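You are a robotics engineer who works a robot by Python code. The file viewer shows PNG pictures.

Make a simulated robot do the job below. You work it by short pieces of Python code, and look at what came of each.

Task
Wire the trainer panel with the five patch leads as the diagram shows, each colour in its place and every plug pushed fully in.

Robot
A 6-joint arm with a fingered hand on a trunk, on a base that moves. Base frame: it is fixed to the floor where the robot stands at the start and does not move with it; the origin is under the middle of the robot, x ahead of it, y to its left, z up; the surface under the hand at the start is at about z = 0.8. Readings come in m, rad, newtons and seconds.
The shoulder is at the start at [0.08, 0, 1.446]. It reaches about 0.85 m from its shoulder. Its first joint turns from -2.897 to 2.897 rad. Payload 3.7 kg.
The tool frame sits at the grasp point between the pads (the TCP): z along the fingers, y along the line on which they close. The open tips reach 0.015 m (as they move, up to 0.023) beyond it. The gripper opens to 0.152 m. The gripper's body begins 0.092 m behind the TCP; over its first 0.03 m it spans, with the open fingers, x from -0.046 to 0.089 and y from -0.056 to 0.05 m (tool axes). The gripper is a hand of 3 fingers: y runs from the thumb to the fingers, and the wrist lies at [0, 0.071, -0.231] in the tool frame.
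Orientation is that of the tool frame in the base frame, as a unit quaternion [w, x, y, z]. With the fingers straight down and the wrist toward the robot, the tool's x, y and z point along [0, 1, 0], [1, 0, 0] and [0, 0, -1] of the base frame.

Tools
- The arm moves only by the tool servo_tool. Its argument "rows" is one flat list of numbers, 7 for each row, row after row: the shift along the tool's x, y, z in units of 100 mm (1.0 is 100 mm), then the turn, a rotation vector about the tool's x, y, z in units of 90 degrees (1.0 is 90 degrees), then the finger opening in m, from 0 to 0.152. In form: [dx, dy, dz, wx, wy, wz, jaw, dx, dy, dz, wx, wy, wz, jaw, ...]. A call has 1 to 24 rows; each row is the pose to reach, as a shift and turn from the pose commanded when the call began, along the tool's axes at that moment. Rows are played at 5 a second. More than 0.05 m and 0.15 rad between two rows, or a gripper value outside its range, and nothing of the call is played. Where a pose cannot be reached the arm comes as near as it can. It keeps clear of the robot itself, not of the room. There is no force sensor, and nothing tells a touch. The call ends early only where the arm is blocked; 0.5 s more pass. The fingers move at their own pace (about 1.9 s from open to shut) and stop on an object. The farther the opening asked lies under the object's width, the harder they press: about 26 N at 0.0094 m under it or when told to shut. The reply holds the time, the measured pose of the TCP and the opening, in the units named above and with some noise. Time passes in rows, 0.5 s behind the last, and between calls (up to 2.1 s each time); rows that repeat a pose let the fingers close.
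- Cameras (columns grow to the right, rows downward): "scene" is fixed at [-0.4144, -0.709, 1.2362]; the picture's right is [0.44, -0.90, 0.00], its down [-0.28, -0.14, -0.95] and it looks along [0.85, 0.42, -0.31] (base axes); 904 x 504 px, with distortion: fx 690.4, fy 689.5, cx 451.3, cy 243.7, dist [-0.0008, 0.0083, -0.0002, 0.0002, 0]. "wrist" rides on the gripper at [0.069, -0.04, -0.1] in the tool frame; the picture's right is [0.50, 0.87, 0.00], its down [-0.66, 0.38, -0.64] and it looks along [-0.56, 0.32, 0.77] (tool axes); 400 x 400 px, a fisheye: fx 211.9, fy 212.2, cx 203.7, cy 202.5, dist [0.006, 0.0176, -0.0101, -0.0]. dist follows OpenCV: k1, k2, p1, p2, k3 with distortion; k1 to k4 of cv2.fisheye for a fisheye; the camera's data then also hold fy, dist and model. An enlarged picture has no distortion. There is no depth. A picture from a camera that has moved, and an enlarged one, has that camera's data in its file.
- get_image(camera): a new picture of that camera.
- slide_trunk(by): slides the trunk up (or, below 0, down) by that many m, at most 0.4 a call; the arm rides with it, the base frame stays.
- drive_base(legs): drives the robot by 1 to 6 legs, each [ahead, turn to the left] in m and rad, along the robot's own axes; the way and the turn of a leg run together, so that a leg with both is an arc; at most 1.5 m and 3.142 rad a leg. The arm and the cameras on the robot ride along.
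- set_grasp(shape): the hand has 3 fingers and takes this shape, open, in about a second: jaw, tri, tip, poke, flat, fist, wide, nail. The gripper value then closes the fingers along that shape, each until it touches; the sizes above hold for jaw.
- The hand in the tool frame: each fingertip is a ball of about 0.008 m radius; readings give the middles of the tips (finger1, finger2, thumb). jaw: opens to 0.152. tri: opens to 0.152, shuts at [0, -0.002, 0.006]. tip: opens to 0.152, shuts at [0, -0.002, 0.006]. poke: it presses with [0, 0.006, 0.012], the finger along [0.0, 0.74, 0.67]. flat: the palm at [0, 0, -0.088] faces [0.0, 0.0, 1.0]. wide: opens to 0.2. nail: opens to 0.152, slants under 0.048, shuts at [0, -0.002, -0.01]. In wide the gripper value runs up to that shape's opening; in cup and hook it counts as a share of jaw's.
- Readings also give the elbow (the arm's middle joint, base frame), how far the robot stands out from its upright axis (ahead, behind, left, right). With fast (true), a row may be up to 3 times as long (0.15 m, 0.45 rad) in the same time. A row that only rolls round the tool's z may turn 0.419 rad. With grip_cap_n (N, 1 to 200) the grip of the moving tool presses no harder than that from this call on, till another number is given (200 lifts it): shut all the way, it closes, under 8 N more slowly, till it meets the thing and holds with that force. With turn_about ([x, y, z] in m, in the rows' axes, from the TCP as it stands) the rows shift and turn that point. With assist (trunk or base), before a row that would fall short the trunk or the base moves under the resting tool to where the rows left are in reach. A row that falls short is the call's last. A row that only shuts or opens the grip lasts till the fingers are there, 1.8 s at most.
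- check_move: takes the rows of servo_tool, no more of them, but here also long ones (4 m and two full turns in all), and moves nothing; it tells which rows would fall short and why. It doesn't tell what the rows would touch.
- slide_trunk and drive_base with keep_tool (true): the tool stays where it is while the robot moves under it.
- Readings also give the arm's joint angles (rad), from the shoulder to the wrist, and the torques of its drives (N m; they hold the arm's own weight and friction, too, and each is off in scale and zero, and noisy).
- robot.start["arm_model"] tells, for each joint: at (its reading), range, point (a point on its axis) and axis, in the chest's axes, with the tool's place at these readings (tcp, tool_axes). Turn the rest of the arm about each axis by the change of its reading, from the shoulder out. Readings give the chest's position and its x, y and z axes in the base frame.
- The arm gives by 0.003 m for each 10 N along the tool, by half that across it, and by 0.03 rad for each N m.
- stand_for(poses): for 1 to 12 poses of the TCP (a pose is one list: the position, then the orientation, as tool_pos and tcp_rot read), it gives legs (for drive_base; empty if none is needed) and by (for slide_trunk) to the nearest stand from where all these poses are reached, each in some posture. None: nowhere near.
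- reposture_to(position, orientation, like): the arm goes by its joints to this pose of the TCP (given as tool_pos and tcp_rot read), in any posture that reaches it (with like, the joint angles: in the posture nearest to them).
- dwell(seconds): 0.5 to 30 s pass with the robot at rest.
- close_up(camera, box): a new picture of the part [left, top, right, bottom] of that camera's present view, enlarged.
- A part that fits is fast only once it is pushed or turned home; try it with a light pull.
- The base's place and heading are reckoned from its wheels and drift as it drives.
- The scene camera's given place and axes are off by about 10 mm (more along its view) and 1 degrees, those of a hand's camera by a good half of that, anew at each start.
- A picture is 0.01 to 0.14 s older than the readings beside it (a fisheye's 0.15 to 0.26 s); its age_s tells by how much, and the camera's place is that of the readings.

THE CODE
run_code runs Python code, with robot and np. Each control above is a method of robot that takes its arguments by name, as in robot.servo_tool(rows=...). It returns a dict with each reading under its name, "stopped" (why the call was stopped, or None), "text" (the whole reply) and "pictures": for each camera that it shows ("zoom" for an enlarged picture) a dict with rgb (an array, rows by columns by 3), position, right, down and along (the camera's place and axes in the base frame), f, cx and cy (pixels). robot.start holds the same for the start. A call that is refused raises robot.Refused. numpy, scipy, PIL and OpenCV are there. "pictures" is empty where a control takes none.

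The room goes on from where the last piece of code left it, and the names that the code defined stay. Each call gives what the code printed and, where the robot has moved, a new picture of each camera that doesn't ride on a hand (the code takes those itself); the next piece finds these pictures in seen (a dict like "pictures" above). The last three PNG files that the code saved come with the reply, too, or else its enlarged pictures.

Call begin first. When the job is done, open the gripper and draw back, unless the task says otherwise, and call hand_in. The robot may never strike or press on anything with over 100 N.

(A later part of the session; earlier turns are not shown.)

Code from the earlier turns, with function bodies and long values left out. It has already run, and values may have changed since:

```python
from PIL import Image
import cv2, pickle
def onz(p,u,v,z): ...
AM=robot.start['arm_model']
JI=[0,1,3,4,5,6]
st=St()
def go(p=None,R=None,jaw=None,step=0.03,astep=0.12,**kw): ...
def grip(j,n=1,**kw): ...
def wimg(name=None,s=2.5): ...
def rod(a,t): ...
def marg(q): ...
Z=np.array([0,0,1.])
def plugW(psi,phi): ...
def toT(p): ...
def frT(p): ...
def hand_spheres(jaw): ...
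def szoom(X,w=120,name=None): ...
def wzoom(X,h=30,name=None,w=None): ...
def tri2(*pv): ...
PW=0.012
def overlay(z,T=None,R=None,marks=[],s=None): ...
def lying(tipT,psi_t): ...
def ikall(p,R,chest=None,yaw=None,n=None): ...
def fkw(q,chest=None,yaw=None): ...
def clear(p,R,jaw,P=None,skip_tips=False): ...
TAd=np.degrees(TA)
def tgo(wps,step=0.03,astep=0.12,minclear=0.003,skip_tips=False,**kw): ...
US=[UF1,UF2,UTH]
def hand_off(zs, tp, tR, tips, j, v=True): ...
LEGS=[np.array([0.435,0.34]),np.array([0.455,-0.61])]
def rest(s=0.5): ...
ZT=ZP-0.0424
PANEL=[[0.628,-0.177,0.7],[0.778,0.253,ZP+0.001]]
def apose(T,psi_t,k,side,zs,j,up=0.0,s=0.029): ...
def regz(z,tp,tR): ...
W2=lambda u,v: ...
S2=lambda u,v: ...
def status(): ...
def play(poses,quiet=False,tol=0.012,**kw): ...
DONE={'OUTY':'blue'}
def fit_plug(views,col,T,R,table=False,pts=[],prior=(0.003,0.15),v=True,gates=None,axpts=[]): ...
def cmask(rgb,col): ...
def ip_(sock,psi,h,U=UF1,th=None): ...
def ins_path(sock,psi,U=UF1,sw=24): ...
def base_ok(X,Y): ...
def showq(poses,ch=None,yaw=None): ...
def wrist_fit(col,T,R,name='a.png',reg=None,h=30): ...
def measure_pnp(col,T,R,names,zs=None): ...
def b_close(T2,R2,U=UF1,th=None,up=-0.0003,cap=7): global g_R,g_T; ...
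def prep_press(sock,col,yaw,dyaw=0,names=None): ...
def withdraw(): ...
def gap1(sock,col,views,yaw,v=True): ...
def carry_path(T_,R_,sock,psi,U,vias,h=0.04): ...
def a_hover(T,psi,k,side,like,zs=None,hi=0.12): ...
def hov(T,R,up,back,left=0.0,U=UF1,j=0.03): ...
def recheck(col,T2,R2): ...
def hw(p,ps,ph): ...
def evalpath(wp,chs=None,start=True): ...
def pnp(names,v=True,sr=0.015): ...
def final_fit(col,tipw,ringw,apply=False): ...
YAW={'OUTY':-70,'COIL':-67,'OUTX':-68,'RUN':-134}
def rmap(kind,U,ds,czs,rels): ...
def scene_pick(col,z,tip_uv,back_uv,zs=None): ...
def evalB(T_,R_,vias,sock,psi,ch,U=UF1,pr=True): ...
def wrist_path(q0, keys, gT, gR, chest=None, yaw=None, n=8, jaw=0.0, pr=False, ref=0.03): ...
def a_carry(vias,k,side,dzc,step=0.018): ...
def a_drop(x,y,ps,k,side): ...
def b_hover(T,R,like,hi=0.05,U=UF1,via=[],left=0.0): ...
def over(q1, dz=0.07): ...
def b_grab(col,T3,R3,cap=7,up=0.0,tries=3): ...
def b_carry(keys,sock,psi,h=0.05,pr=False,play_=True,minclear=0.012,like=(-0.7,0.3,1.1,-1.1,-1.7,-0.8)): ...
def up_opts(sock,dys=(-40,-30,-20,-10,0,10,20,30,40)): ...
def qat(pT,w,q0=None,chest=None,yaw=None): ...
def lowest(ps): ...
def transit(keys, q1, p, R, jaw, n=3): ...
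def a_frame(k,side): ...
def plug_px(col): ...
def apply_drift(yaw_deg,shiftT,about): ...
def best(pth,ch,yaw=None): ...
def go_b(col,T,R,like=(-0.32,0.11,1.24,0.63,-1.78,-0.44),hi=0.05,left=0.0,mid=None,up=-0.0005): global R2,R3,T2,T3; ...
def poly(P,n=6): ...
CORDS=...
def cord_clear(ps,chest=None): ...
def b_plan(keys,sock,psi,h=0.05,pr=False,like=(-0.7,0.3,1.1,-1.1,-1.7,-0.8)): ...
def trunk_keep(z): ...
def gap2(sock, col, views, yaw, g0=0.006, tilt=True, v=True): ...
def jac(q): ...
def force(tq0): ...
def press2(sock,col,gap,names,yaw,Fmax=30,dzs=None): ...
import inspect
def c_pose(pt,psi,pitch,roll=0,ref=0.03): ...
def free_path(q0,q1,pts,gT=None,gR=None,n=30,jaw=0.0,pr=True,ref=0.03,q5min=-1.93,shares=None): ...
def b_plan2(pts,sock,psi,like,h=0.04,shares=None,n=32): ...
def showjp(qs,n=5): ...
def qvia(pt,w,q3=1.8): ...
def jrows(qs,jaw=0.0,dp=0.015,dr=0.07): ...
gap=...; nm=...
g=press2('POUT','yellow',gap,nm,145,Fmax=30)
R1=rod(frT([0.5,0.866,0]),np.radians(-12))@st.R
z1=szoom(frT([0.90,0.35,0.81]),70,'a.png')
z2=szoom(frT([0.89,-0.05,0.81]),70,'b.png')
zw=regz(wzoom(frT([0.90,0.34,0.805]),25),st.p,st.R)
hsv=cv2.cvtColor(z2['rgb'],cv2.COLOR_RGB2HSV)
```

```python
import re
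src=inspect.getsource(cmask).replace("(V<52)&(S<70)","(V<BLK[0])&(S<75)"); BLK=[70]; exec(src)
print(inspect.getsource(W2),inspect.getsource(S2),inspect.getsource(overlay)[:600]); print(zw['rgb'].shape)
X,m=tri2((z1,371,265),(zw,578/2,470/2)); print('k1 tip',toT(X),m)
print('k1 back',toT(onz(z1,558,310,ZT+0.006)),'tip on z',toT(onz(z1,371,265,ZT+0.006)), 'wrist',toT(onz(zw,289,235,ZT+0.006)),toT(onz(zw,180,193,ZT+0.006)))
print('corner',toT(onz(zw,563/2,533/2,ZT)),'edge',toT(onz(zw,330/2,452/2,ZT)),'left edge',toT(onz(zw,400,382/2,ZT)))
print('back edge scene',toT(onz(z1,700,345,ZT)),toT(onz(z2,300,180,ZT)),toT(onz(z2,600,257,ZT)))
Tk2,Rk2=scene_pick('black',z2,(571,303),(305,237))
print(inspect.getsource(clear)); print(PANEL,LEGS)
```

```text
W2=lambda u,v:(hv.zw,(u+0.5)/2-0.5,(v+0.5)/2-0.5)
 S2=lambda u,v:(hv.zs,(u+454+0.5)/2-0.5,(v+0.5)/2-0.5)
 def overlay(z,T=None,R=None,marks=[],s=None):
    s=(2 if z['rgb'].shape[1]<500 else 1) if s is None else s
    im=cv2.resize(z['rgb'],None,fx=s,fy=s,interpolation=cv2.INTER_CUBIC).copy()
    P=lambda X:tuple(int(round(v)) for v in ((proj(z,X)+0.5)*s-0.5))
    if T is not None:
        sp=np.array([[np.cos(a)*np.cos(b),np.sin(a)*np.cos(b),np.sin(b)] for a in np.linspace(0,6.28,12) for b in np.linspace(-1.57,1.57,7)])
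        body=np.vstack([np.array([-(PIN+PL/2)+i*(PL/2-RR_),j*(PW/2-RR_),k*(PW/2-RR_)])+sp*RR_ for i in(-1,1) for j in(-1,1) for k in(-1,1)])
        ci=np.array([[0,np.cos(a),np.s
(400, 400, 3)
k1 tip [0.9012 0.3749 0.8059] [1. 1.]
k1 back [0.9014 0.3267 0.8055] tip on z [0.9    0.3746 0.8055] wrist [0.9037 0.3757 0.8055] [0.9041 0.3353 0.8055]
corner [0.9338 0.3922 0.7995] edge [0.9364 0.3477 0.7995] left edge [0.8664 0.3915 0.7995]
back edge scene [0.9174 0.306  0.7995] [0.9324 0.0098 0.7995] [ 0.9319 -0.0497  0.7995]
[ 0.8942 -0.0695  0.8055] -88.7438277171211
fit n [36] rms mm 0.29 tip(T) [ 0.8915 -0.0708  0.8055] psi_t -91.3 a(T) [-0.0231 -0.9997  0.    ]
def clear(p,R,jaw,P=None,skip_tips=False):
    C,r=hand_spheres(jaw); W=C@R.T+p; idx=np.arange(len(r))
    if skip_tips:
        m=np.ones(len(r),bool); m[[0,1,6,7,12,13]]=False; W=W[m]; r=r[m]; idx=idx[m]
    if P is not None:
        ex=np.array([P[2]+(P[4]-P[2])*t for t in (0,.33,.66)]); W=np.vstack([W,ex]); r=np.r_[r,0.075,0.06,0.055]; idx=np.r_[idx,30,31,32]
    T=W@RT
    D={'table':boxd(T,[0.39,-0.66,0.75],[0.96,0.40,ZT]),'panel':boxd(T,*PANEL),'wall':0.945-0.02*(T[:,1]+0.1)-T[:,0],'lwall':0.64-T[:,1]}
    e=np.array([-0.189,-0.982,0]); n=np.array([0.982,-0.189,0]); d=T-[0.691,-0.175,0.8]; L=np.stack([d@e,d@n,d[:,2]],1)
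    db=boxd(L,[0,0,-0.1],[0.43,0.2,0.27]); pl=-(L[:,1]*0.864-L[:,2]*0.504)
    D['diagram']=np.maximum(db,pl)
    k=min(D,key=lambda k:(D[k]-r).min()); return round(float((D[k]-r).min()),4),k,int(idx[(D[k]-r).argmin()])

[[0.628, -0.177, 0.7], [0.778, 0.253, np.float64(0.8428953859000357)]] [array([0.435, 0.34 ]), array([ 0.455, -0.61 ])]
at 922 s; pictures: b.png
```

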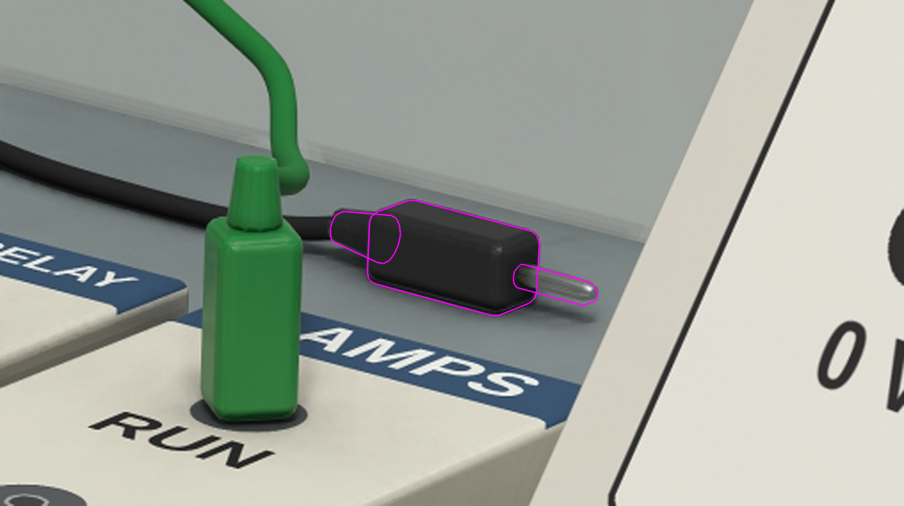

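```python
CORDS['yellow']=poly([(0.673,0.131,0.84),(0.673,0.131,0.9),(0.675,0.13,0.96),(0.68,0.09,0.975),(0.71,0.03,0.96),(0.73,0.025,0.945),(0.7236,0.064,0.88),(0.7236,0.064,0.84)])
Tk1,Rk1=lying((0.902,0.375),90)
def apose_t(T,psi,k,side,zs,j,up=0.0,roll=0,pitch=0,s=0.029):
    p,R,j=apose(T,psi,k,side,zs,j,0.0,s); Rp=plugW(psi+TAd,0); G=p+R@(Z*0.006)
    D=rod(Rp[:,1],np.radians(-pitch))@rod(Rp[:,0],np.radians(-roll)); return G+D@(p-G)+Z*up,D@R,j
def cord_d(p,R,j,P):
    C,r=hand_spheres(j); W=C@R.T+p; ex=np.array([P[2]+(P[4]-P[2])*t for t in (0,0.17,0.33,0.5,.66,0.83)]); W=np.vstack([W,ex]); r=np.r_[r,0.075,0.065,0.06,0.055,0.055,0.055]
    return min((round(float((np.linalg.norm(W[:,None]-c[None],axis=2)-r[:,None]).min()),3),k_) for k_,c in CORDS.items())
p,R,j=apose_t(Tk1,90,0,1,ZT,0.03,0,15,10); print('z axis',toT(R[:,2]))
for k,side in ((0,1),(1,1),(2,-1),(0,-1),(1,-1)):
    for roll,pitch in ((12,0),(12,15),(20,10)):
        p,R,j=apose_t(Tk1,90,k,side,ZT,0.03,0.002,roll,pitch)
        for cz in (1.1,1.2,1.28):
            ch=st.chest.copy(); ch[2]=cz
            for s in ikall(p,R,ch):
                P=fkw(s,ch)[2]; print(k,side,roll,pitch,cz,np.round(s,2),round(float(marg(s)),2),clear(p,R,j,P,True),cord_d(p,R,j,P))
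```

```text
z axis [ 0.2588  0.1677 -0.9513]
0 1 12 15 1.1 [-0.46  1.2   0.64 -0.56 -1.52 -1.57] 0.49 (0.0079, 'wall', 9) (0.019, 'red')
0 1 20 10 1.1 [-0.52  1.08  0.84 -0.72 -1.55 -1.54] 0.46 (0.0131, 'wall', 8) (0.038, 'red')
0 1 20 10 1.2 [-0.52  1.05  0.53 -0.76 -1.29 -1.31] 0.5 (0.0131, 'wall', 8) (0.052, 'red')
1 1 12 0 1.1 [-0.36  1.06  0.92  0.39 -1.26  2.39] 0.61 (-0.051, 'wall', 19) (-0.029, 'red')
1 1 12 0 1.2 [-0.36  0.99  0.69  0.45 -0.98  2.26] 0.65 (-0.051, 'wall', 19) (-0.011, 'red')
1 1 12 15 1.1 [-0.26  0.96  1.04  0.66 -1.2   2.38] 0.62 (-0.0504, 'wall', 19) (-0.029, 'red')
1 1 12 15 1.2 [-0.26  0.89  0.8   0.77 -0.97  2.15] 0.77 (-0.0504, 'wall', 19) (-0.042, 'red')
1 1 20 10 1.1 [-0.31  0.87  1.22  0.52 -1.18  2.38] 0.62 (-0.0323, 'wall', 19) (-0.045, 'red')
1 1 20 10 1.2 [-0.31  0.78  1.02 -2.53  0.93 -0.94] 0.03 (-0.0323, 'wall', 19) (-0.039, 'red')
1 1 20 10 1.2 [-0.31  0.78  1.02  0.61 -0.93  2.2 ] 0.8 (-0.0323, 'wall', 19) (-0.039, 'red')
1 1 20 10 1.28 [-0.31  0.81  0.65 -2.32  0.67 -1.25] 0.29 (-0.0323, 'wall', 19) (-0.032, 'red')
1 1 20 10 1.28 [-0.31  0.81  0.65  0.83 -0.67  1.89] 0.61 (-0.0323, 'wall', 19) (-0.032, 'red')
2 -1 12 0 1.1 [-0.49  0.99  1.05 -0.4  -1.21 -2.69] 0.31 (-0.0043, 'wall', 15) (0.027, 'red')
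2 -1 12 0 1.2 [-0.49  0.91  0.84  2.68  0.95  0.59] 0.01 (-0.0043, 'wall', 15) (0.034, 'red')
2 -1 12 0 1.2 [-0.49  0.91  0.84 -0.46 -0.95 -2.55] 0.45 (-0.0043, 'wall', 15) (0.034, 'red')
2 -1 12 0 1.28 [-0.49  1.11  0.09  2.29  0.5   1.09] 0.05 (-0.0043, 'wall', 15) (0.055, 'red')
2 -1 12 0 1.28 [-0.49  1.11  0.09 -0.85 -0.5  -2.05] 0.05 (-0.0043, 'wall', 15) (0.055, 'red')
2 -1 12 15 1.1 [-0.39  0.9   1.22 -0.16 -1.2  -2.65] 0.36 (-0.004, 'wall', 15) (-0.017, 'red')
2 -1 12 15 1.2 [-0.39  0.8   1.04 -0.18 -0.92 -2.59] 0.41 (-0.004, 'wall', 15) (-0.011, 'red')
2 -1 12 15 1.28 [-0.39  0.81  0.71 -0.26 -0.61 -2.49] 0.51 (-0.004, 'wall', 15) (0.0, 'red')
2 -1 20 10 1.1 [-0.46  0.82  1.32 -0.33 -1.14 -2.63] 0.38 (0.0035, 'wall', 14) (0.015, 'red')
2 -1 20 10 1.2 [-0.46  0.72  1.13  2.75  0.87  0.64] 0.09 (0.0035, 'wall', 14) (0.014, 'red')
2 -1 20 10 1.2 [-0.46  0.72  1.13 -0.39 -0.87 -2.5 ] 0.5 (0.0035, 'wall', 14) (0.014, 'red')
2 -1 20 10 1.28 [-0.46  0.72  0.83  2.59  0.59  0.84] 0.27 (0.0035, 'wall', 14) (0.017, 'red')
2 -1 20 10 1.28 [-0.46  0.72  0.83 -0.55 -0.59 -2.3 ] 0.71 (0.0035, 'wall', 14) (0.017, 'red')
0 -1 20 10 1.1 [-0.28  1.13  0.75  0.75 -1.65  1.35] 0.35 (0.0035, 'wall', 2) (-0.048, 'red')
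0 -1 20 10 1.2 [-0.28  1.18  0.25  0.77 -1.33  1.04] 0.21 (0.0035, 'wall', 2) (-0.017, 'red')
at 922 s; pictures: none, as the robot has not moved
```

```python
kk,sd,RL,PT=0,1,18,10
pF,RF,_=apose_t(Tk1,90,kk,sd,ZT,0.03,0.0,RL,PT); print(toT(pF))
def chk(pt,cz,R=RF,j=0.03):
    ch=st.chest.copy(); ch[2]=cz; p=frT(pt); r=[]
    for s in ikall(p,R,ch):
        if s[4]<0 and abs(s[3])<1.6:
            P=fkw(s,ch)[2]; r.append((np.round(s,2).tolist(),round(float(marg(s)),2),clear(p,R,j,P),cord_d(p,R,j,P),'elbow',np.round(toT(P[2]),2).tolist()))
    print(pt,cz,r)
for pt in ((0.62,0.33,0.90),(0.70,0.345,0.87),(0.78,0.345,0.86),(0.85,0.345,0.85),(0.89,0.345,0.84)):
    for cz in (1.47,1.40,1.32,1.24,1.16): chk(pt,cz)
```

```text
[0.9041 0.345  0.8151]
Traceback (most recent call last):
  File "code235", line 5, in chk
    for s in ikall(p,R,ch):
             ~~~~~^^^^^^^^
  File "code16", line 19, in ikall
    def ikall(p,R,chest=None,yaw=None,n=None): return _ikall(p,R,st.chest if chest is None else chest,st.yaw if yaw is None else yaw)
                                                      ~~~~~~^^^^^^^^^^^^^^^^^^^^^^^^^^^^^^^^^^^^^^^^^^^^^^^^^^^^^^^^^^^^^^^^^^^^^^^^^
  File "code14", line 25, in ikall
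    return [q for q in seeds(np.array(p,float),R,chest,yaw) if marg(q)>0]
                       ~~~~~^^^^^^^^^^^^^^^^^^^^^^^^^^^^^^^
  File "code14", line 6, in seeds
    Rz=rod([0,0,1],yaw); W=Rz.T@(p+R@WT-np.array(chest))-PT[1]; Rc=Rz.T@R
                                                         ~~^^^
TypeError: 'int' object is not subscriptable
at 922 s; pictures: none, as the robot has not moved
```

```python
import linecache
PT=np.array(AM['point']); print('fk check mm',(fkw(st.q[JI])[0]-st.mp)*1000)
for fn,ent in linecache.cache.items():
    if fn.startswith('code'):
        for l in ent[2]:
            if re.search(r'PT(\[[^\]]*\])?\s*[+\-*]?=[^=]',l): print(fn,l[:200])
ROLL,PITCH=18,10
for pt in ((0.62,0.33,0.90),(0.70,0.345,0.87),(0.78,0.345,0.86),(0.85,0.345,0.85),(0.89,0.345,0.84)):
    for cz in (1.47,1.40,1.32,1.24,1.16): chk(pt,cz)
```

```text
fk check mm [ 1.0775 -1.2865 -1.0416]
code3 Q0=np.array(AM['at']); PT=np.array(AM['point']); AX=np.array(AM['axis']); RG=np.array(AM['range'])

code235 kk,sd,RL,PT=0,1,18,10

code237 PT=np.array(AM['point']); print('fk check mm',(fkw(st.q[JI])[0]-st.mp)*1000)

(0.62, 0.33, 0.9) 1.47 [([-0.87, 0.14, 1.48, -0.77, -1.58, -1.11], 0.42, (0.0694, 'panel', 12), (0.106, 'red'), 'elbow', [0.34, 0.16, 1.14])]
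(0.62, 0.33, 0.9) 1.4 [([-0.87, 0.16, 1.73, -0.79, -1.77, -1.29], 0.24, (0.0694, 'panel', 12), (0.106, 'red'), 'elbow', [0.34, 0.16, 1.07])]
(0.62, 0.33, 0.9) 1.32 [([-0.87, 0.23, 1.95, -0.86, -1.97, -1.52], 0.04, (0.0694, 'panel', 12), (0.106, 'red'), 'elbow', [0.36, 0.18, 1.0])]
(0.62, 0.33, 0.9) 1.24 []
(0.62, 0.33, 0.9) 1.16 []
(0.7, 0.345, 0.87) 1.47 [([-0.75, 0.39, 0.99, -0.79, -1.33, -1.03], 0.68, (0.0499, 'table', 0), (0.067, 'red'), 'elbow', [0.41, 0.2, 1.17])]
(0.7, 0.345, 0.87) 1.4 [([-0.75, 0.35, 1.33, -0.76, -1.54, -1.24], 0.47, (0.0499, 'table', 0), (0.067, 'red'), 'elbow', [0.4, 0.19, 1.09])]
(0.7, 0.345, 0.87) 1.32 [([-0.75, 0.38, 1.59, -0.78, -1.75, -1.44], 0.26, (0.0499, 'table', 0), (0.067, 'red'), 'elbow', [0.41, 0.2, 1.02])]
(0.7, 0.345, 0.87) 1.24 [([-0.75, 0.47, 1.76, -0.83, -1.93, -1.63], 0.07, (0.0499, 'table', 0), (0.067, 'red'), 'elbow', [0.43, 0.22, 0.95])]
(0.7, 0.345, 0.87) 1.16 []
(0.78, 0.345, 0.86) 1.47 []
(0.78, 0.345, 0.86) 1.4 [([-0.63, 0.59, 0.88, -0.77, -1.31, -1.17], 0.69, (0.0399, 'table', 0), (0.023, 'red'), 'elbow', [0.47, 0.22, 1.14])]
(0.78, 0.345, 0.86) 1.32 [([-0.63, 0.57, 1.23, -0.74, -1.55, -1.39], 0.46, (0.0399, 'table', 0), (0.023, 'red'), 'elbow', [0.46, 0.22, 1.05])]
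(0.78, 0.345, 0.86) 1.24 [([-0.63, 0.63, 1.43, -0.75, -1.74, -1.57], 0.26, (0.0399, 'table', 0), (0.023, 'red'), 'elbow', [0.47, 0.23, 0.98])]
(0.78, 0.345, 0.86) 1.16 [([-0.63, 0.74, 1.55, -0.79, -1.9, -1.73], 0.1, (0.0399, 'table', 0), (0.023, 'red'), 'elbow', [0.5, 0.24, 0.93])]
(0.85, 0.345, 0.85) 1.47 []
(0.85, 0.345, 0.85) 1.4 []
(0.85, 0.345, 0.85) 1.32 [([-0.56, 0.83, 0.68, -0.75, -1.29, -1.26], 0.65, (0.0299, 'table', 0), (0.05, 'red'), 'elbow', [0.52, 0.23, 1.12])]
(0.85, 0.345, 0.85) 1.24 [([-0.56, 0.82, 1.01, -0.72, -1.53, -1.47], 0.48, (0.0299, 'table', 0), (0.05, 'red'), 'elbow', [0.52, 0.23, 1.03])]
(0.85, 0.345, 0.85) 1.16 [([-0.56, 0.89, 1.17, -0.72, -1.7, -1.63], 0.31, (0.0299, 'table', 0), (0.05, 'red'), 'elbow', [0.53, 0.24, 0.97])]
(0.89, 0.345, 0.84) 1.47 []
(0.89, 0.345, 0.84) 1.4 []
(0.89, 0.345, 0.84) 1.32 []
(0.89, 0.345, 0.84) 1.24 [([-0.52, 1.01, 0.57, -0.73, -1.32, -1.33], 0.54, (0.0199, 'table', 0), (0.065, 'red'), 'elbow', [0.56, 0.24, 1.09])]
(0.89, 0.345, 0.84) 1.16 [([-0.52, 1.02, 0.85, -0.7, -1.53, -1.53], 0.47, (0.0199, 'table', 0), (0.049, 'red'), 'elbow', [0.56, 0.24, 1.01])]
at 922 s; pictures: none, as the robot has not moved
```

```python
ok=tgo([(frT([0.60,0.26,0.93]),RF,0.03),(frT([0.63,0.33,0.90]),RF,0.03),(frT([0.70,0.355,0.875]),RF,0.03)],step=0.025)
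if ok:
    trunk_keep(1.34); print(st.q[JI])
    ok=tgo([(frT([0.79,0.36,0.86]),RF,0.03)],step=0.02); rest(); wimg('a.png',2); szoom(frT([0.78,0.3,0.93]),300,'b.png')
```

```text
trace: err 0.0000 marg 0.08 dq 0.15 clear (0.0549, 'table', 0) qend [-0.76  0.42  0.94 -0.79 -1.32 -1.  ]
t 924.6 pos(T) [0.7028 0.3553 0.8758] err mm [ 2.7996 -0.4549  0.8   ] w 0.0295 q [-0.76  0.43  0.92 -0.79 -1.32 -0.99]
base(T) [0.2118 0.0955 0.    ] yaw_t -0.7 chest z 1.3418 tcp(T) [0.7017 0.3575 0.8757] stopped None
[-0.761  0.394  1.504 -0.773 -1.709 -1.372]
trace: err 0.0000 marg 0.34 dq 0.12 clear (0.0399, 'table', 0) qend [-0.64  0.63  1.03 -0.75 -1.46 -1.29]
t 928.7 pos(T) [0.7926 0.3596 0.8605] err mm [ 2.4458 -1.0497  0.5   ] w 0.0295 q [-0.64  0.64  1.02 -0.74 -1.45 -1.3 ]
at 929 s; pictures: scene, a.png, b.png
```

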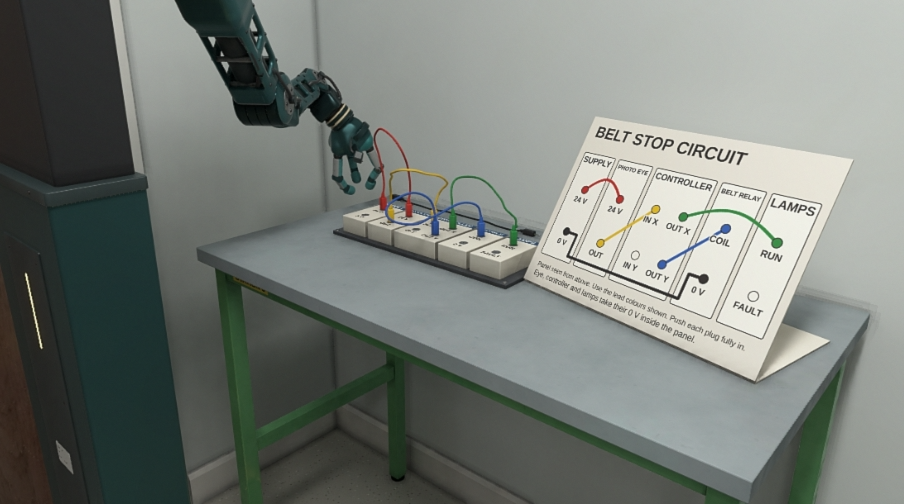

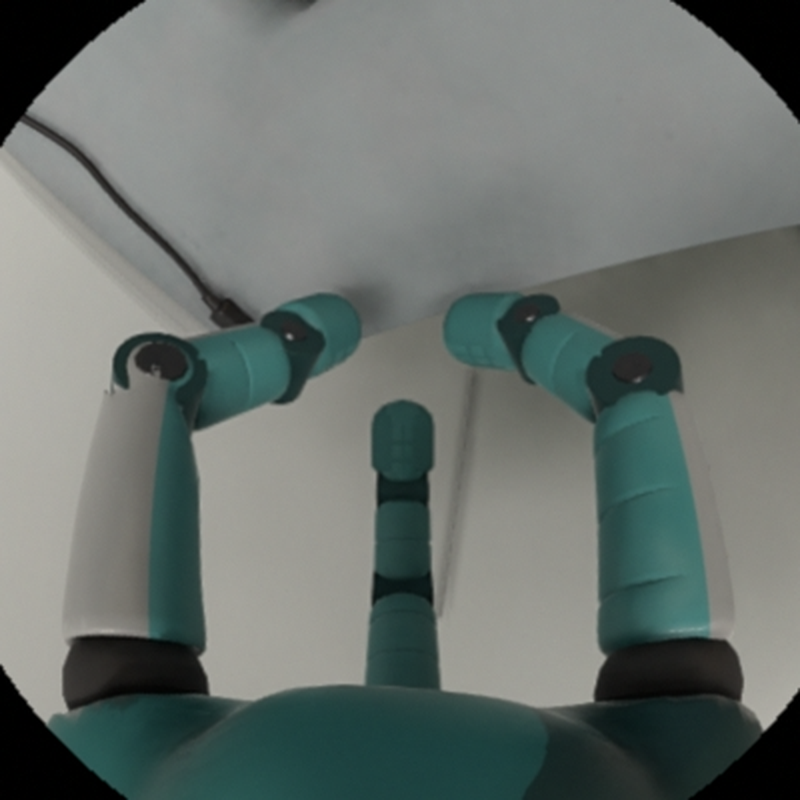

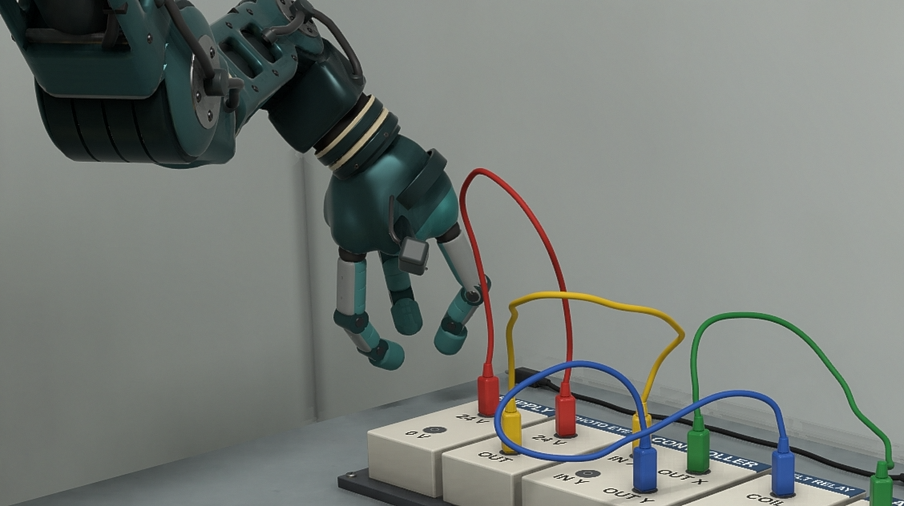

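```python
trunk_keep(1.25); ok=tgo([(frT([0.85,0.35,0.85]),RF,0.034)],step=0.02)
if ok:
    trunk_keep(1.18); ok=tgo([(frT([0.887,0.343,0.838]),RF,0.034)],step=0.01); rest()
    wimg('c.png',2)
    zw=regz(wzoom(Tk1-Rk1[:,0]*0.025,55),st.p,st.R); Tw,Rw=fit_plug([zw],'black',Tk1,Rk1,table=True,prior=(0.01,0.4)); Image.fromarray(overlay(zw,Tw,Rw)).save('a.png')
    zh=szoom(frT([0.89,0.345,0.83]),90); off,d=hand_off([zh],st.p,st.R,st.tips,st.r['width'])
    Image.fromarray(overlay(zh,Tk1,Rk1,marks=[st.p+off+st.R@t for t in st.tips])).save('b.png'); print(toT(off)*1000)
```

```text
base(T) [0.2118 0.0955 0.    ] yaw_t -0.7 chest z 1.2523 tcp(T) [0.7924 0.3601 0.8597] stopped None
trace: err 0.0000 marg 0.37 dq 0.10 clear (0.0293, 'table', 0) qend [-0.56  0.82  0.95 -0.72 -1.49 -1.43]
t 932.2 pos(T) [0.8537 0.3501 0.8516] err mm [ 3.6383 -0.8738  1.6   ] w 0.0332 q [-0.56  0.83  0.94 -0.72 -1.48 -1.43]
base(T) [0.2118 0.0955 0.    ] yaw_t -0.7 chest z 1.18 tcp(T) [0.8517 0.3494 0.851 ] stopped None
trace: err 0.0001 marg 0.37 dq 0.07 clear (0.0173, 'table', 0) qend [-0.52  0.99  0.84 -0.71 -1.5  -1.5 ]
t 935.3 pos(T) [0.8921 0.3428 0.8397] err mm [ 4.8497 -1.55    1.7   ] w 0.0332 q [-0.51  1.01  0.8  -0.7  -1.48 -1.49]
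fit n [142] rms mm 0.41 tip(T) [0.8935 0.3733 0.8055] psi_t 90.8 a(T) [-0.0145  0.9999  0.    ]
hand off right/up mm [3.3615 2.2255] n 80 rms 0.27
[ 2.8032 -1.9352  2.1562]
at 936 s; pictures: scene, c.png, a.png, b.png
```

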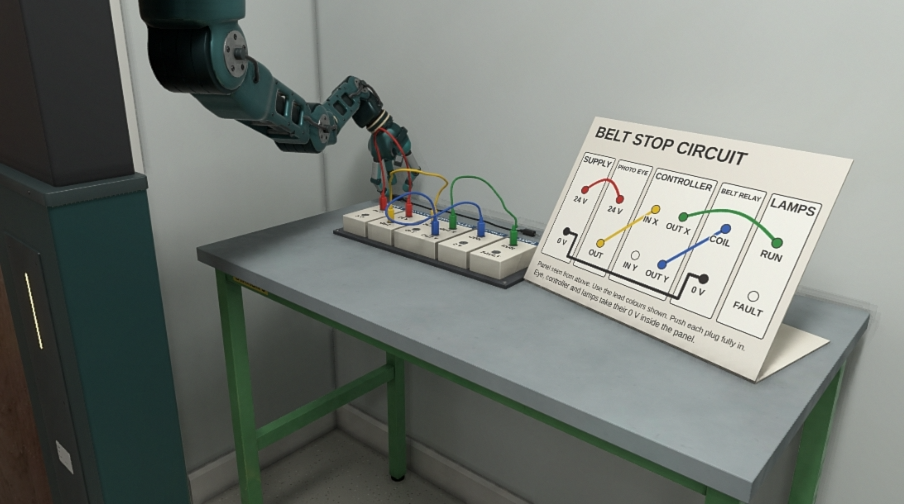

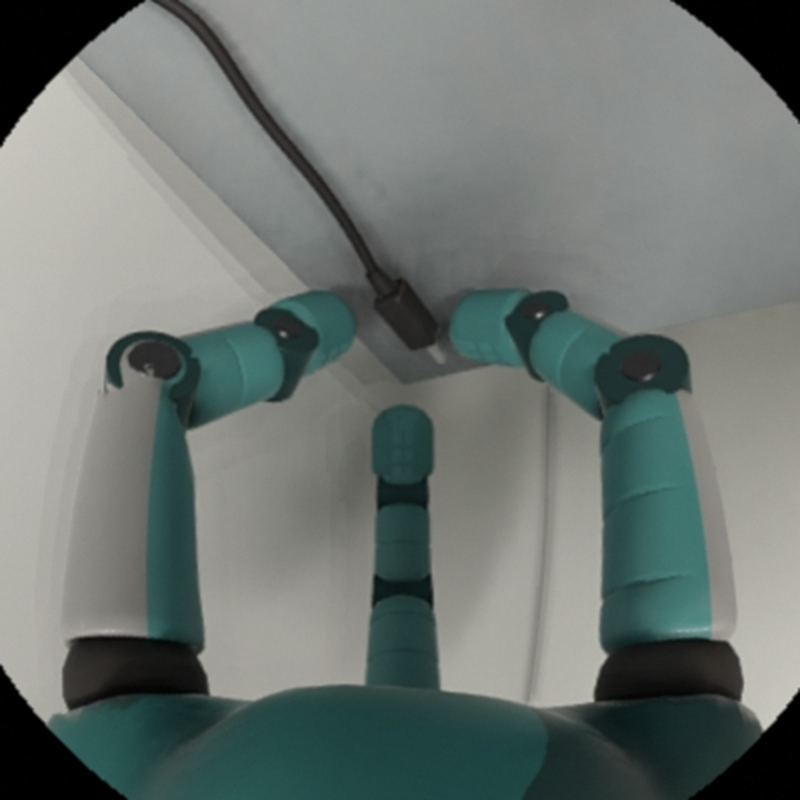

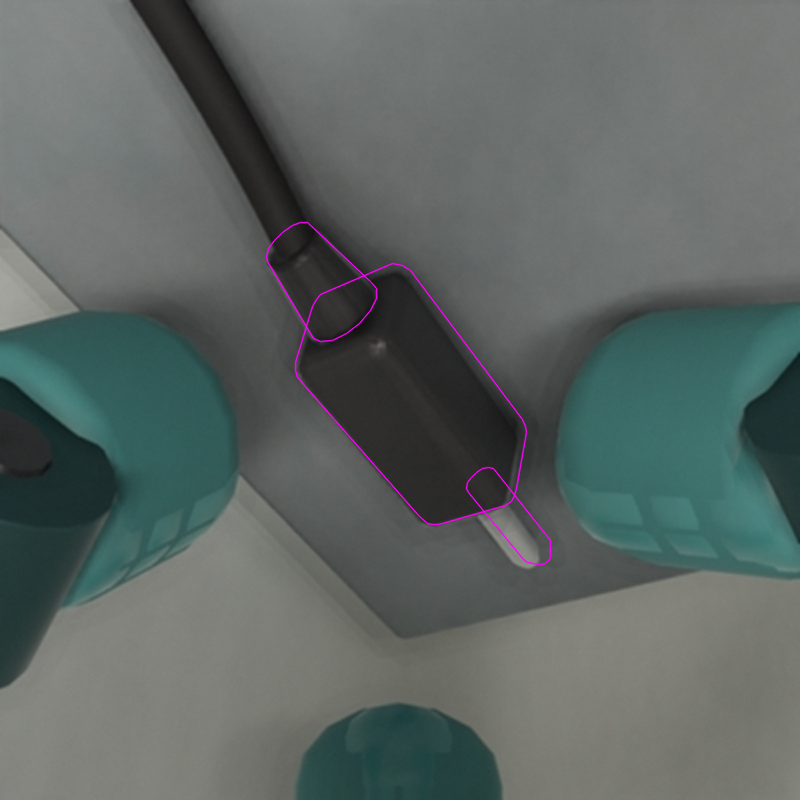

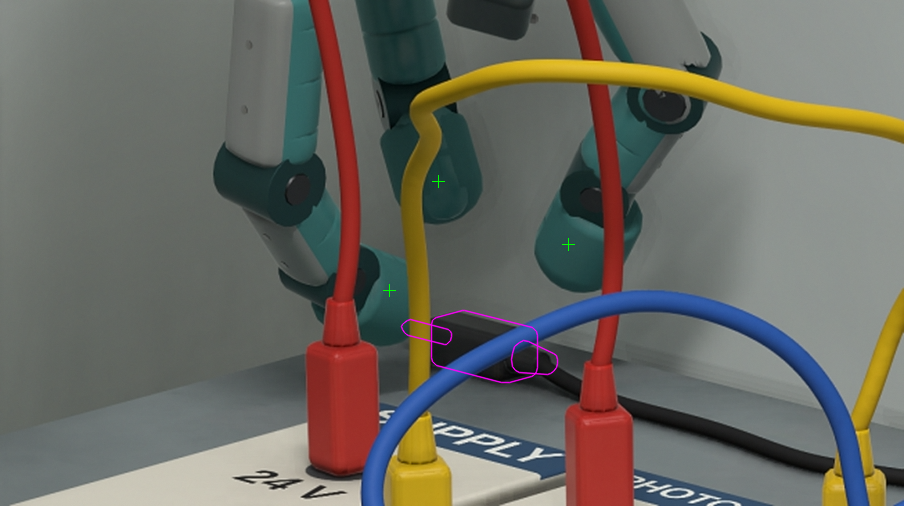

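```python
Tc=frT([0.896,0.375,0.803]); zs_=0.803-PW/2; RO,PI_=15,6
def kp(j,up): return apose_t(Tc,89,0,1,zs_,j,up,RO,PI_)
for j_,up in ((0.03,0.015),(0.03,0.0062),(0.02,0.0046)):
    p,R,j=kp(j_,up); pt=p+frT([0.005,-0.0015,0.0025]); print(np.round(toT(p),4),[np.round(s,2) for s in ikall(p,R)],clear(pt,R,j),clear(pt,R,j,None,True),np.round([toT(pt+R@(u*(j/2+0.008)+Z*0.006)) for u in US],4).tolist())
```

```text
[0.8979 0.3454 0.8278] [] (0.0084, 'wall', 7) (0.0109, 'wall', 8) [[0.8823, 0.3454, 0.8186], [0.9159, 0.3637, 0.8295], [0.9152, 0.3241, 0.8254]]
[0.8979 0.3454 0.819 ] [] (0.0023, 'table', 0) (0.0109, 'wall', 8) [[0.8823, 0.3454, 0.8098], [0.9159, 0.3637, 0.8207], [0.9152, 0.3241, 0.8166]]
[0.8979 0.3454 0.8174] [] (0.002, 'table', 0) (0.0125, 'wall', 8) [[0.8871, 0.3452, 0.8095], [0.9135, 0.3595, 0.818], [0.9129, 0.3285, 0.8148]]
at 936 s; pictures: none, as the robot has not moved
```

```python
for RO,PI_ in ((15,6),(15,10),(18,10),(16,13)):
    for cz in (1.18,1.13,1.08):
        ch=st.chest.copy(); ch[2]=cz; r_=[]
        for j_,up in ((0.03,0.015),(0.02,0.0046)):
            p,R,j=kp(j_,up); S=[s for s in ikall(p,R,ch) if s[4]<0 and abs(s[3])<1.6]
            if S: P=fkw(S[0],ch)[2]; r_.append((np.round(S[0],2).tolist(),cord_d(p,R,j,P),clear(p,R,j,P,True),np.round(toT(P[2]),2).tolist()))
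            else: r_.append(None)
        print(RO,PI_,cz,r_[0] and r_[0][0],r_[1])
```

```text
15 6 1.18 None None
15 6 1.13 [-0.53, 1.2, 0.52, -0.75, -1.49, -1.48] ([-0.53, 1.2, 0.48, -0.75, -1.46, -1.45], (0.052, 'red'), (0.0174, 'wall', 8), [0.57, 0.26, 1.04])
15 6 1.08 [-0.53, 1.25, 0.62, -0.74, -1.59, -1.57] ([-0.53, 1.23, 0.61, -0.74, -1.58, -1.55], (0.043, 'red'), (0.0174, 'wall', 8), [0.58, 0.26, 1.0])
15 10 1.18 [-0.5, 1.13, 0.5, -0.69, -1.38, -1.4] ([-0.5, 1.15, 0.43, -0.7, -1.34, -1.37], (0.052, 'red'), (0.0175, 'wall', 8), [0.57, 0.25, 1.07])
15 10 1.13 [-0.5, 1.14, 0.67, -0.68, -1.52, -1.52] ([-0.5, 1.13, 0.65, -0.68, -1.5, -1.5], (0.04, 'red'), (0.0175, 'wall', 8), [0.57, 0.25, 1.02])
15 10 1.08 [-0.5, 1.2, 0.74, -0.68, -1.62, -1.59] ([-0.5, 1.18, 0.73, -0.68, -1.6, -1.58], (0.033, 'red'), (0.0175, 'wall', 8), [0.58, 0.25, 0.98])
18 10 1.18 [-0.52, 1.05, 0.66, -0.72, -1.42, -1.41] ([-0.52, 1.05, 0.62, -0.72, -1.39, -1.38], (0.049, 'red'), (0.0194, 'wall', 8), [0.56, 0.24, 1.04])
18 10 1.13 [-0.52, 1.08, 0.79, -0.71, -1.54, -1.51] ([-0.52, 1.07, 0.77, -0.71, -1.52, -1.5], (0.041, 'red'), (0.0194, 'wall', 8), [0.56, 0.24, 1.0])
18 10 1.08 [-0.52, 1.14, 0.85, -0.71, -1.63, -1.59] ([-0.52, 1.12, 0.84, -0.71, -1.61, -1.58], (0.038, 'red'), (0.0194, 'wall', 8), [0.57, 0.25, 0.96])
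16 13 1.18 [-0.49, 1.06, 0.66, -0.65, -1.42, -1.44] ([-0.49, 1.06, 0.63, -0.65, -1.39, -1.41], (0.04, 'red'), (0.0182, 'wall', 8), [0.57, 0.24, 1.04])
16 13 1.13 [-0.49, 1.09, 0.79, -0.64, -1.54, -1.53] ([-0.49, 1.08, 0.77, -0.64, -1.52, -1.51], (0.031, 'red'), (0.0182, 'wall', 8), [0.57, 0.24, 1.0])
16 13 1.08 [-0.49, 1.15, 0.85, -0.64, -1.64, -1.6] ([-0.49, 1.13, 0.84, -0.64, -1.62, -1.59], (0.028, 'red'), (0.0182, 'wall', 8), [0.57, 0.24, 0.97])
at 936 s; pictures: none, as the robot has not moved
```

```python
RO,PI_=15,15
def kp(j,up): return apose_t(Tc,91,0,1,zs_,j,up,RO,PI_,s=0.023)
trunk_keep(1.145)
for j_,up in ((0.03,0.015),(0.03,0.0062),(0.02,0.0046)):
    p,R,j=kp(j_,up); pt=p+frT([0.005,-0.0015,0.0025]); S=ikall(p,R); print(np.round(toT(p),4),[np.round(s,2) for s in S],clear(pt,R,j,None,True),cord_d(p,R,j,fkw(S[0])[2]),np.round([toT(pt+R@(u*(j/2+0.008)+Z*0.006)) for u in US],4).tolist())
if tgo([kp(0.03,0.018),kp(0.03,0.008)],step=0.005,astep=0.04):
    rest(); status()
    zw=regz(wzoom(Tc-Rk1[:,0]*0.025,55),st.p,st.R); Tw,Rw=fit_plug([zw],'black',Tc,Rk1,table=True,prior=(0.01,0.4)); Image.fromarray(overlay(zw,Tw,Rw)).save('a.png')
    zh=szoom(frT([0.89,0.345,0.83]),90); off,d=hand_off([zh],st.p,st.R,st.tips,st.r['width'])
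    Image.fromarray(overlay(zh,Tk1,Rk1,marks=[st.p+off+st.R@t for t in st.tips])).save('b.png'); print(toT(off)*1000)
```

```text
base(T) [0.2118 0.0955 0.    ] yaw_t -0.7 chest z 1.1442 tcp(T) [0.8942 0.3443 0.8393] stopped None
[0.8989 0.3505 0.8276] [array([-0.48,  1.08,  0.75, -0.59, -1.48, -1.54])] (0.0109, 'wall', 8) (0.032, 'red') [[0.8832, 0.3517, 0.8188], [0.9162, 0.3692, 0.8325], [0.9169, 0.3308, 0.8222]]
[0.8989 0.3505 0.8188] [array([-0.48,  1.08,  0.73, -0.59, -1.46, -1.52])] (0.0109, 'wall', 8) (0.03, 'red') [[0.8832, 0.3517, 0.8099], [0.9162, 0.3692, 0.8237], [0.9169, 0.3308, 0.8134]]
[0.8989 0.3505 0.8172] [array([-0.48,  1.08,  0.72, -0.59, -1.46, -1.52])] (0.0124, 'wall', 8) (0.03, 'red') [[0.888, 0.3515, 0.8096], [0.9138, 0.3652, 0.8204], [0.9144, 0.3351, 0.8123]]
trace: err 0.0000 marg 0.46 dq 0.05 clear (0.0018, 'table', 0) qend [-0.48  1.08  0.73 -0.59 -1.47 -1.53]
not played
at 937 s; pictures: scene
```

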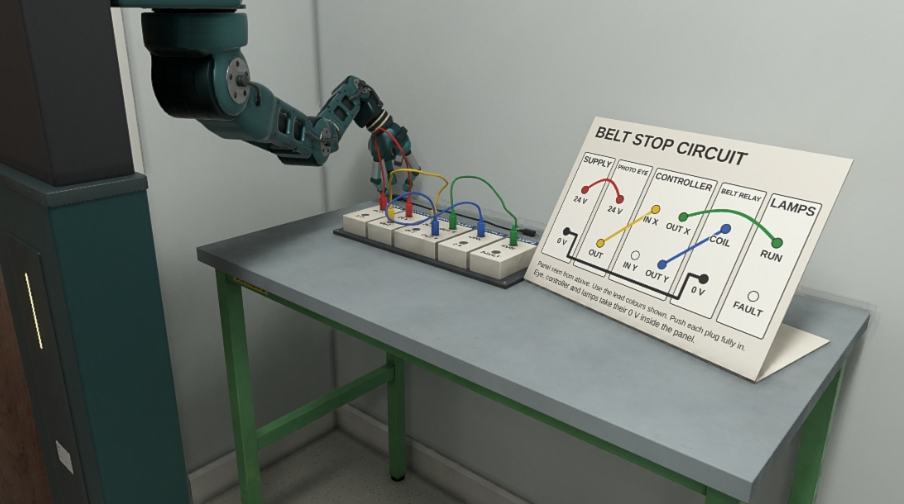

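```python
if tgo([kp(0.03,0.019),kp(0.03,0.010)],step=0.005,astep=0.04,skip_tips=True):
    rest(); status()
    zw=regz(wzoom(Tc-Rk1[:,0]*0.025,55),st.p,st.R); Tw,Rw=fit_plug([zw],'black',Tc,Rk1,table=True,prior=(0.01,0.4)); Image.fromarray(overlay(zw,Tw,Rw)).save('a.png')
    zh=szoom(frT([0.89,0.345,0.83]),90); off,d=hand_off([zh],st.p,st.R,st.tips,st.r['width'])
    Image.fromarray(overlay(zh,Tk1,Rk1,marks=[st.p+off+st.R@t for t in st.tips])).save('b.png'); print(toT(off)*1000)
```

```text
trace: err 0.0000 marg 0.46 dq 0.05 clear (0.0159, 'wall', 8) qend [-0.48  1.08  0.74 -0.59 -1.47 -1.53]
t 938.4 pos(T) [0.9048 0.3488 0.8239] err mm [ 5.2809 -3.2731  1.3019] w 0.0293 q [-0.47  1.1   0.69 -0.59 -1.45 -1.52]
   meas-cmd [ 5.2802 -3.1731  1.4019] tips [ 18.1  11.2   5.9 -19.6  11.8   6.4   0.2 -23.    6.2] tq [-0.19, 16.62, -0.11, 3.68, -0.5, 0.35, -0.08]
fit n [97] rms mm 0.51 tip(T) [0.8971 0.3772 0.803 ] psi_t 89.3 a(T) [0.0114 0.9999 0.    ]
hand off right/up mm [3.7375 1.9493] n 69 rms 0.34
[ 3.0311 -2.2421  1.8853]
at 939 s; pictures: scene, a.png, b.png
```

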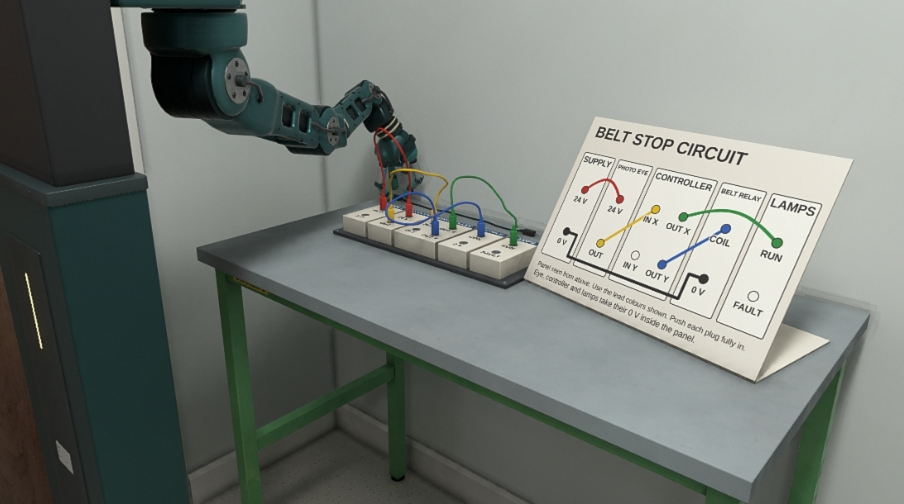

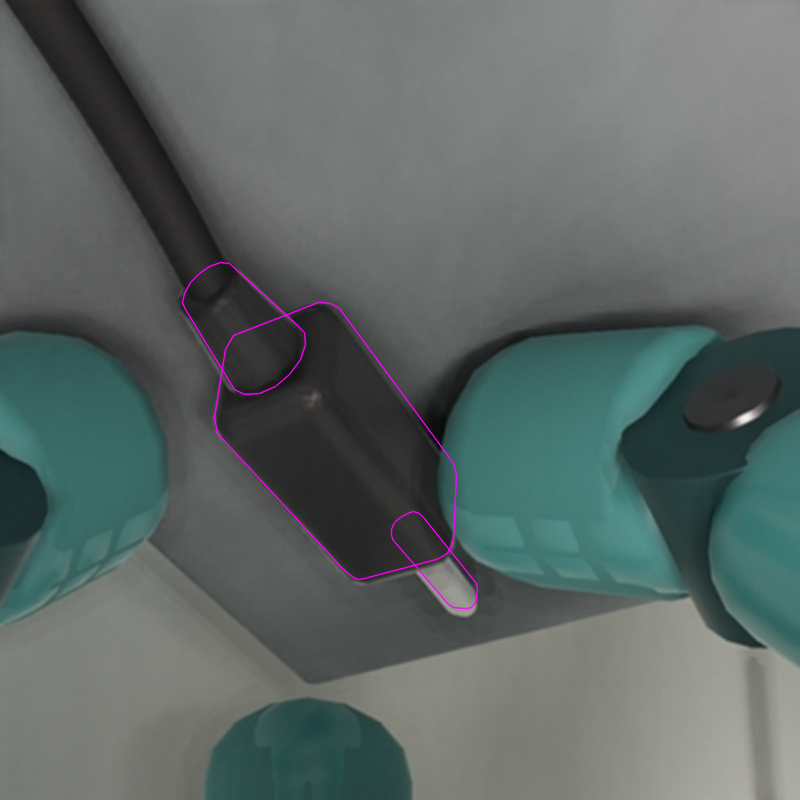

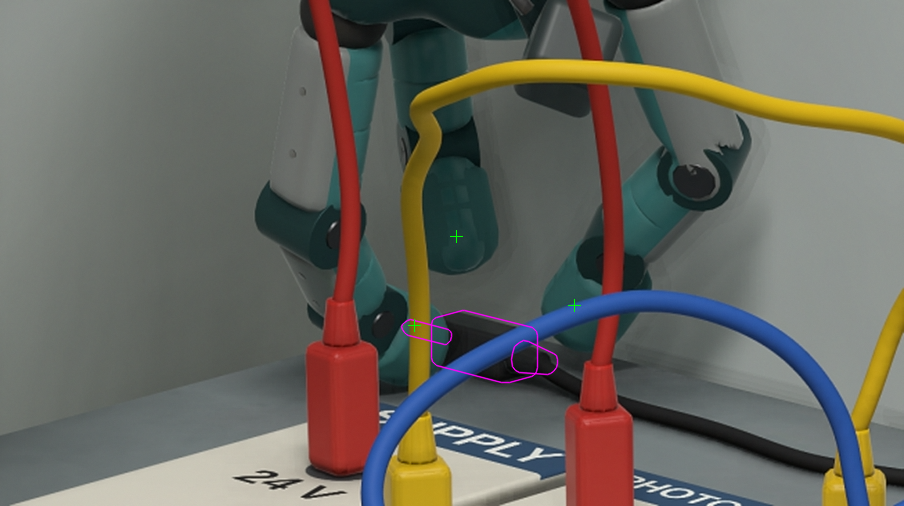

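```python
Tc=frT([0.897,0.377,0.803])
play([kp(0.03,0.0085),kp(0.03,0.0085),kp(0.022,0.0072),kp(0.022,0.0068)],quiet=True,grip_cap_n=5); grip(0.0,3,grip_cap_n=5,quiet=True); rest(); status()
zw=regz(wzoom(Tc-Rk1[:,0]*0.025,55),st.p,st.R); Image.fromarray(overlay(zw)).save('a.png')
go(st.p+frT([-0.04,0,0])+Z*0.003,step=0.005); rest(); status()
zw=regz(wzoom(st.p+st.R@(Z*0.01),55),st.p,st.R); Image.fromarray(overlay(zw)).save('b.png'); wimg('c.png',2)
```

```text
meas-cmd [ 3.165  -2.0401  1.7019] tips [ 12.8   7.4   7.   -5.9   2.8   4.4   0.3 -13.1   6. ] tq [0.26, 15.06, 0.43, 3.93, -0.47, 0.09, -0.14]
t 944.0 pos(T) [0.8631 0.3512 0.8242] err mm [ 2.7528 -2.1402  1.8019] w 0.0089 q [-0.51  0.94  1.06 -0.6  -1.64 -1.61]
   meas-cmd [ 2.7542 -2.3402  2.2019] tips [  9.2   5.1   5.6  -4.9   2.3   5.1  -0.2 -11.8   5.2] tq [0.05, 15.31, -0.25, 3.91, -0.5, 0.23, -0.06]
at 944 s; pictures: scene, a.png, b.png, c.png
```

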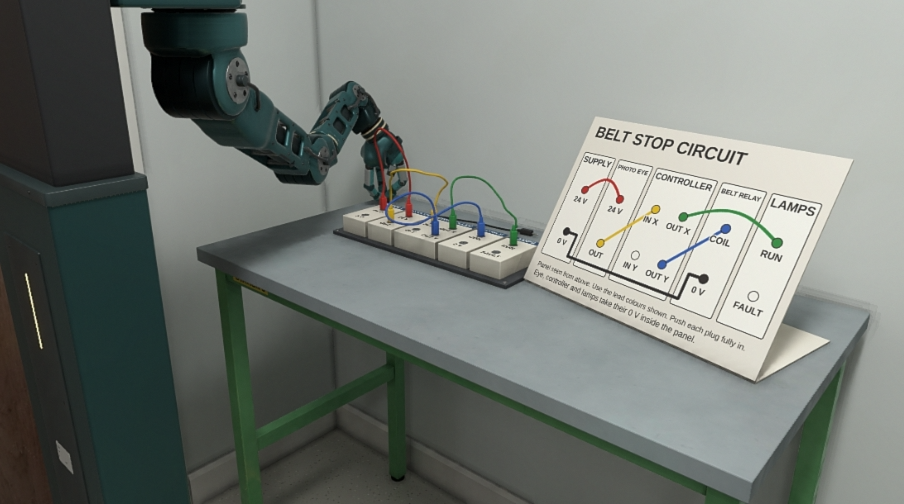

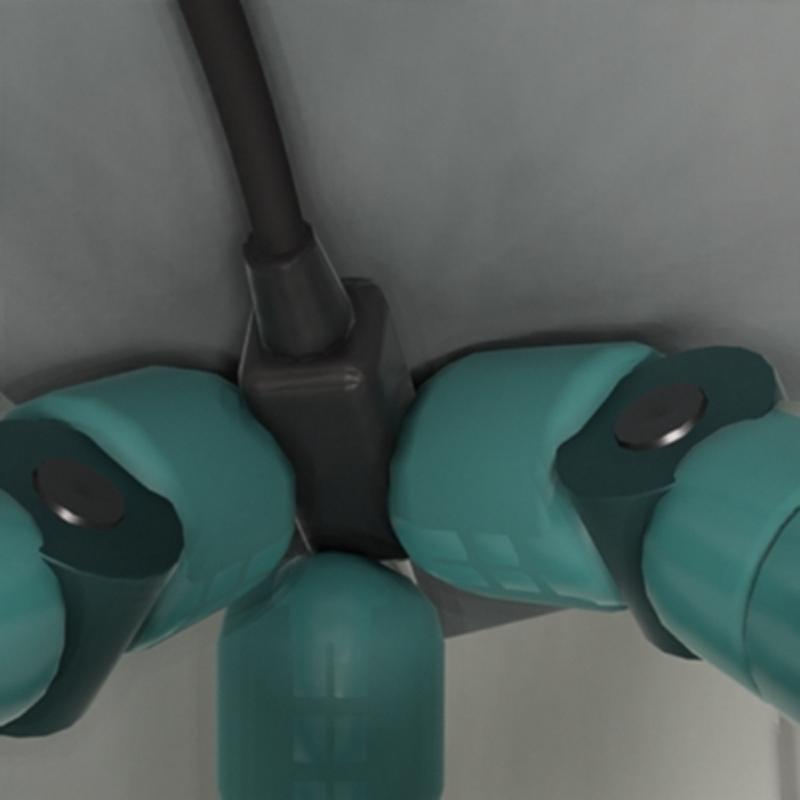

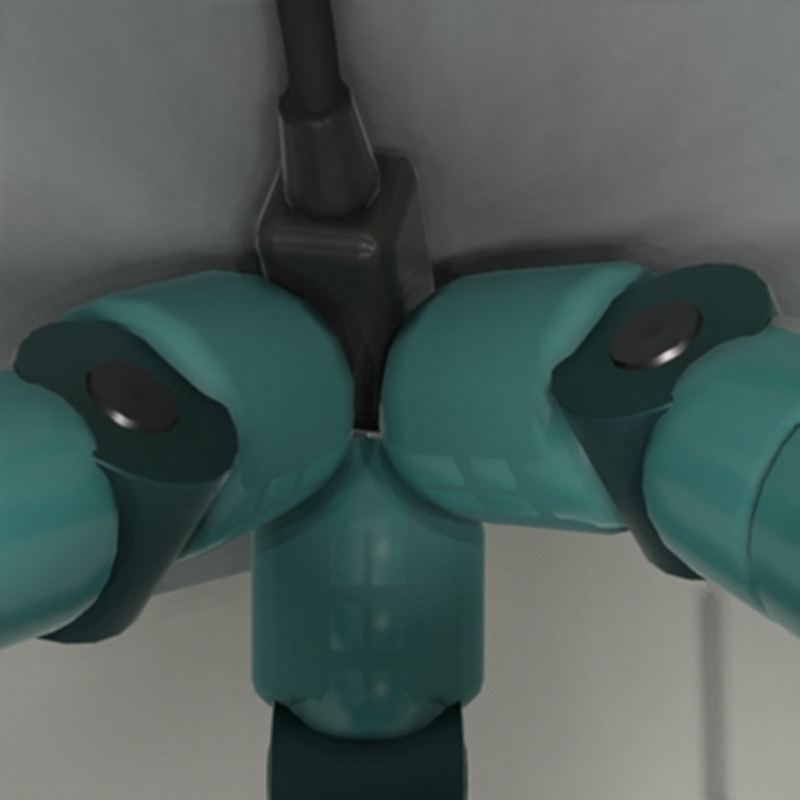

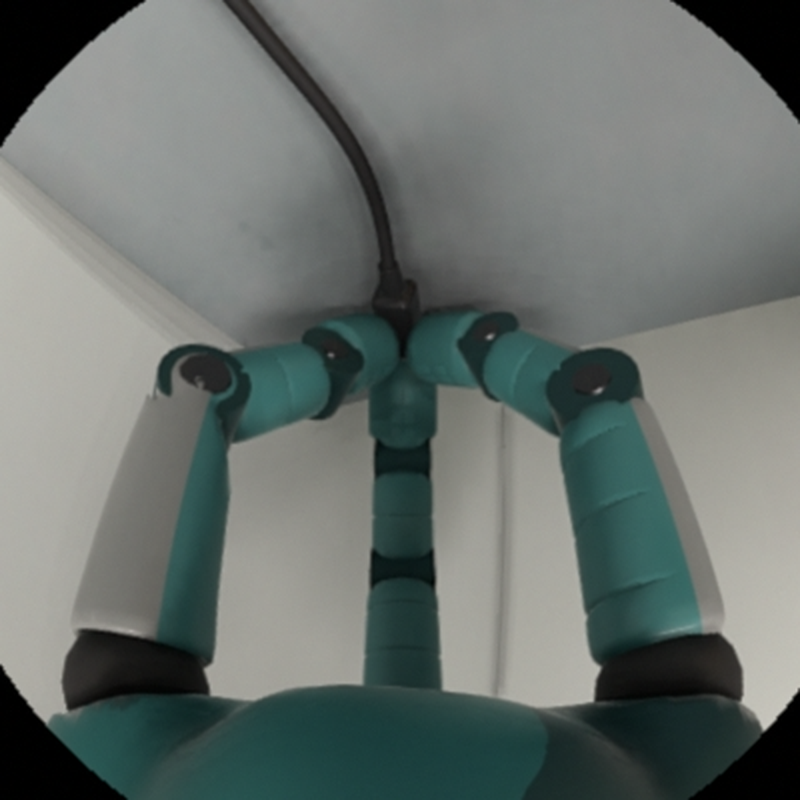

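```python
grip(0.034,2,quiet=True); go(st.p+Z*0.012,step=0.004); rest(); status()
Tg,Rg=lying((0.868,0.372),75); Tg[2]=0.8035
for it in range(2):
    zw=regz(wzoom(Tg-Rg[:,0]*0.025,55),st.p,st.R); Tg,Rg=fit_plug([zw],'black',Tg,Rg,table=True,prior=(0.01,0.4))
Image.fromarray(overlay(zw,Tg,Rg)).save('a.png'); zh=szoom(frT([0.86,0.345,0.83]),90,'b.png'); wimg('c.png',2)
```

```text
t 946.8 pos(T) [0.8647 0.3516 0.8357] err mm [ 4.3535 -2.2288  1.3019] w 0.0339 q [-0.51  0.96  1.06 -0.6  -1.66 -1.62]
   meas-cmd [ 4.3535 -2.2288  1.3019] tips [ 22.4  13.    6.1 -20.9  12.3   5.9   0.  -26.4   4.9] tq [-0.14, 15.46, 0.13, 3.51, -0.5, 0.38, -0.04]
fit n [149] rms mm 0.57 tip(T) [0.8596 0.3748 0.8035] psi_t 81.9 a(T) [0.1401 0.9901 0.    ]
fit n [145] rms mm 0.42 tip(T) [0.8605 0.3745 0.8035] psi_t 79.7 a(T) [0.1785 0.9839 0.    ]
at 947 s; pictures: scene, a.png, b.png, c.png
```

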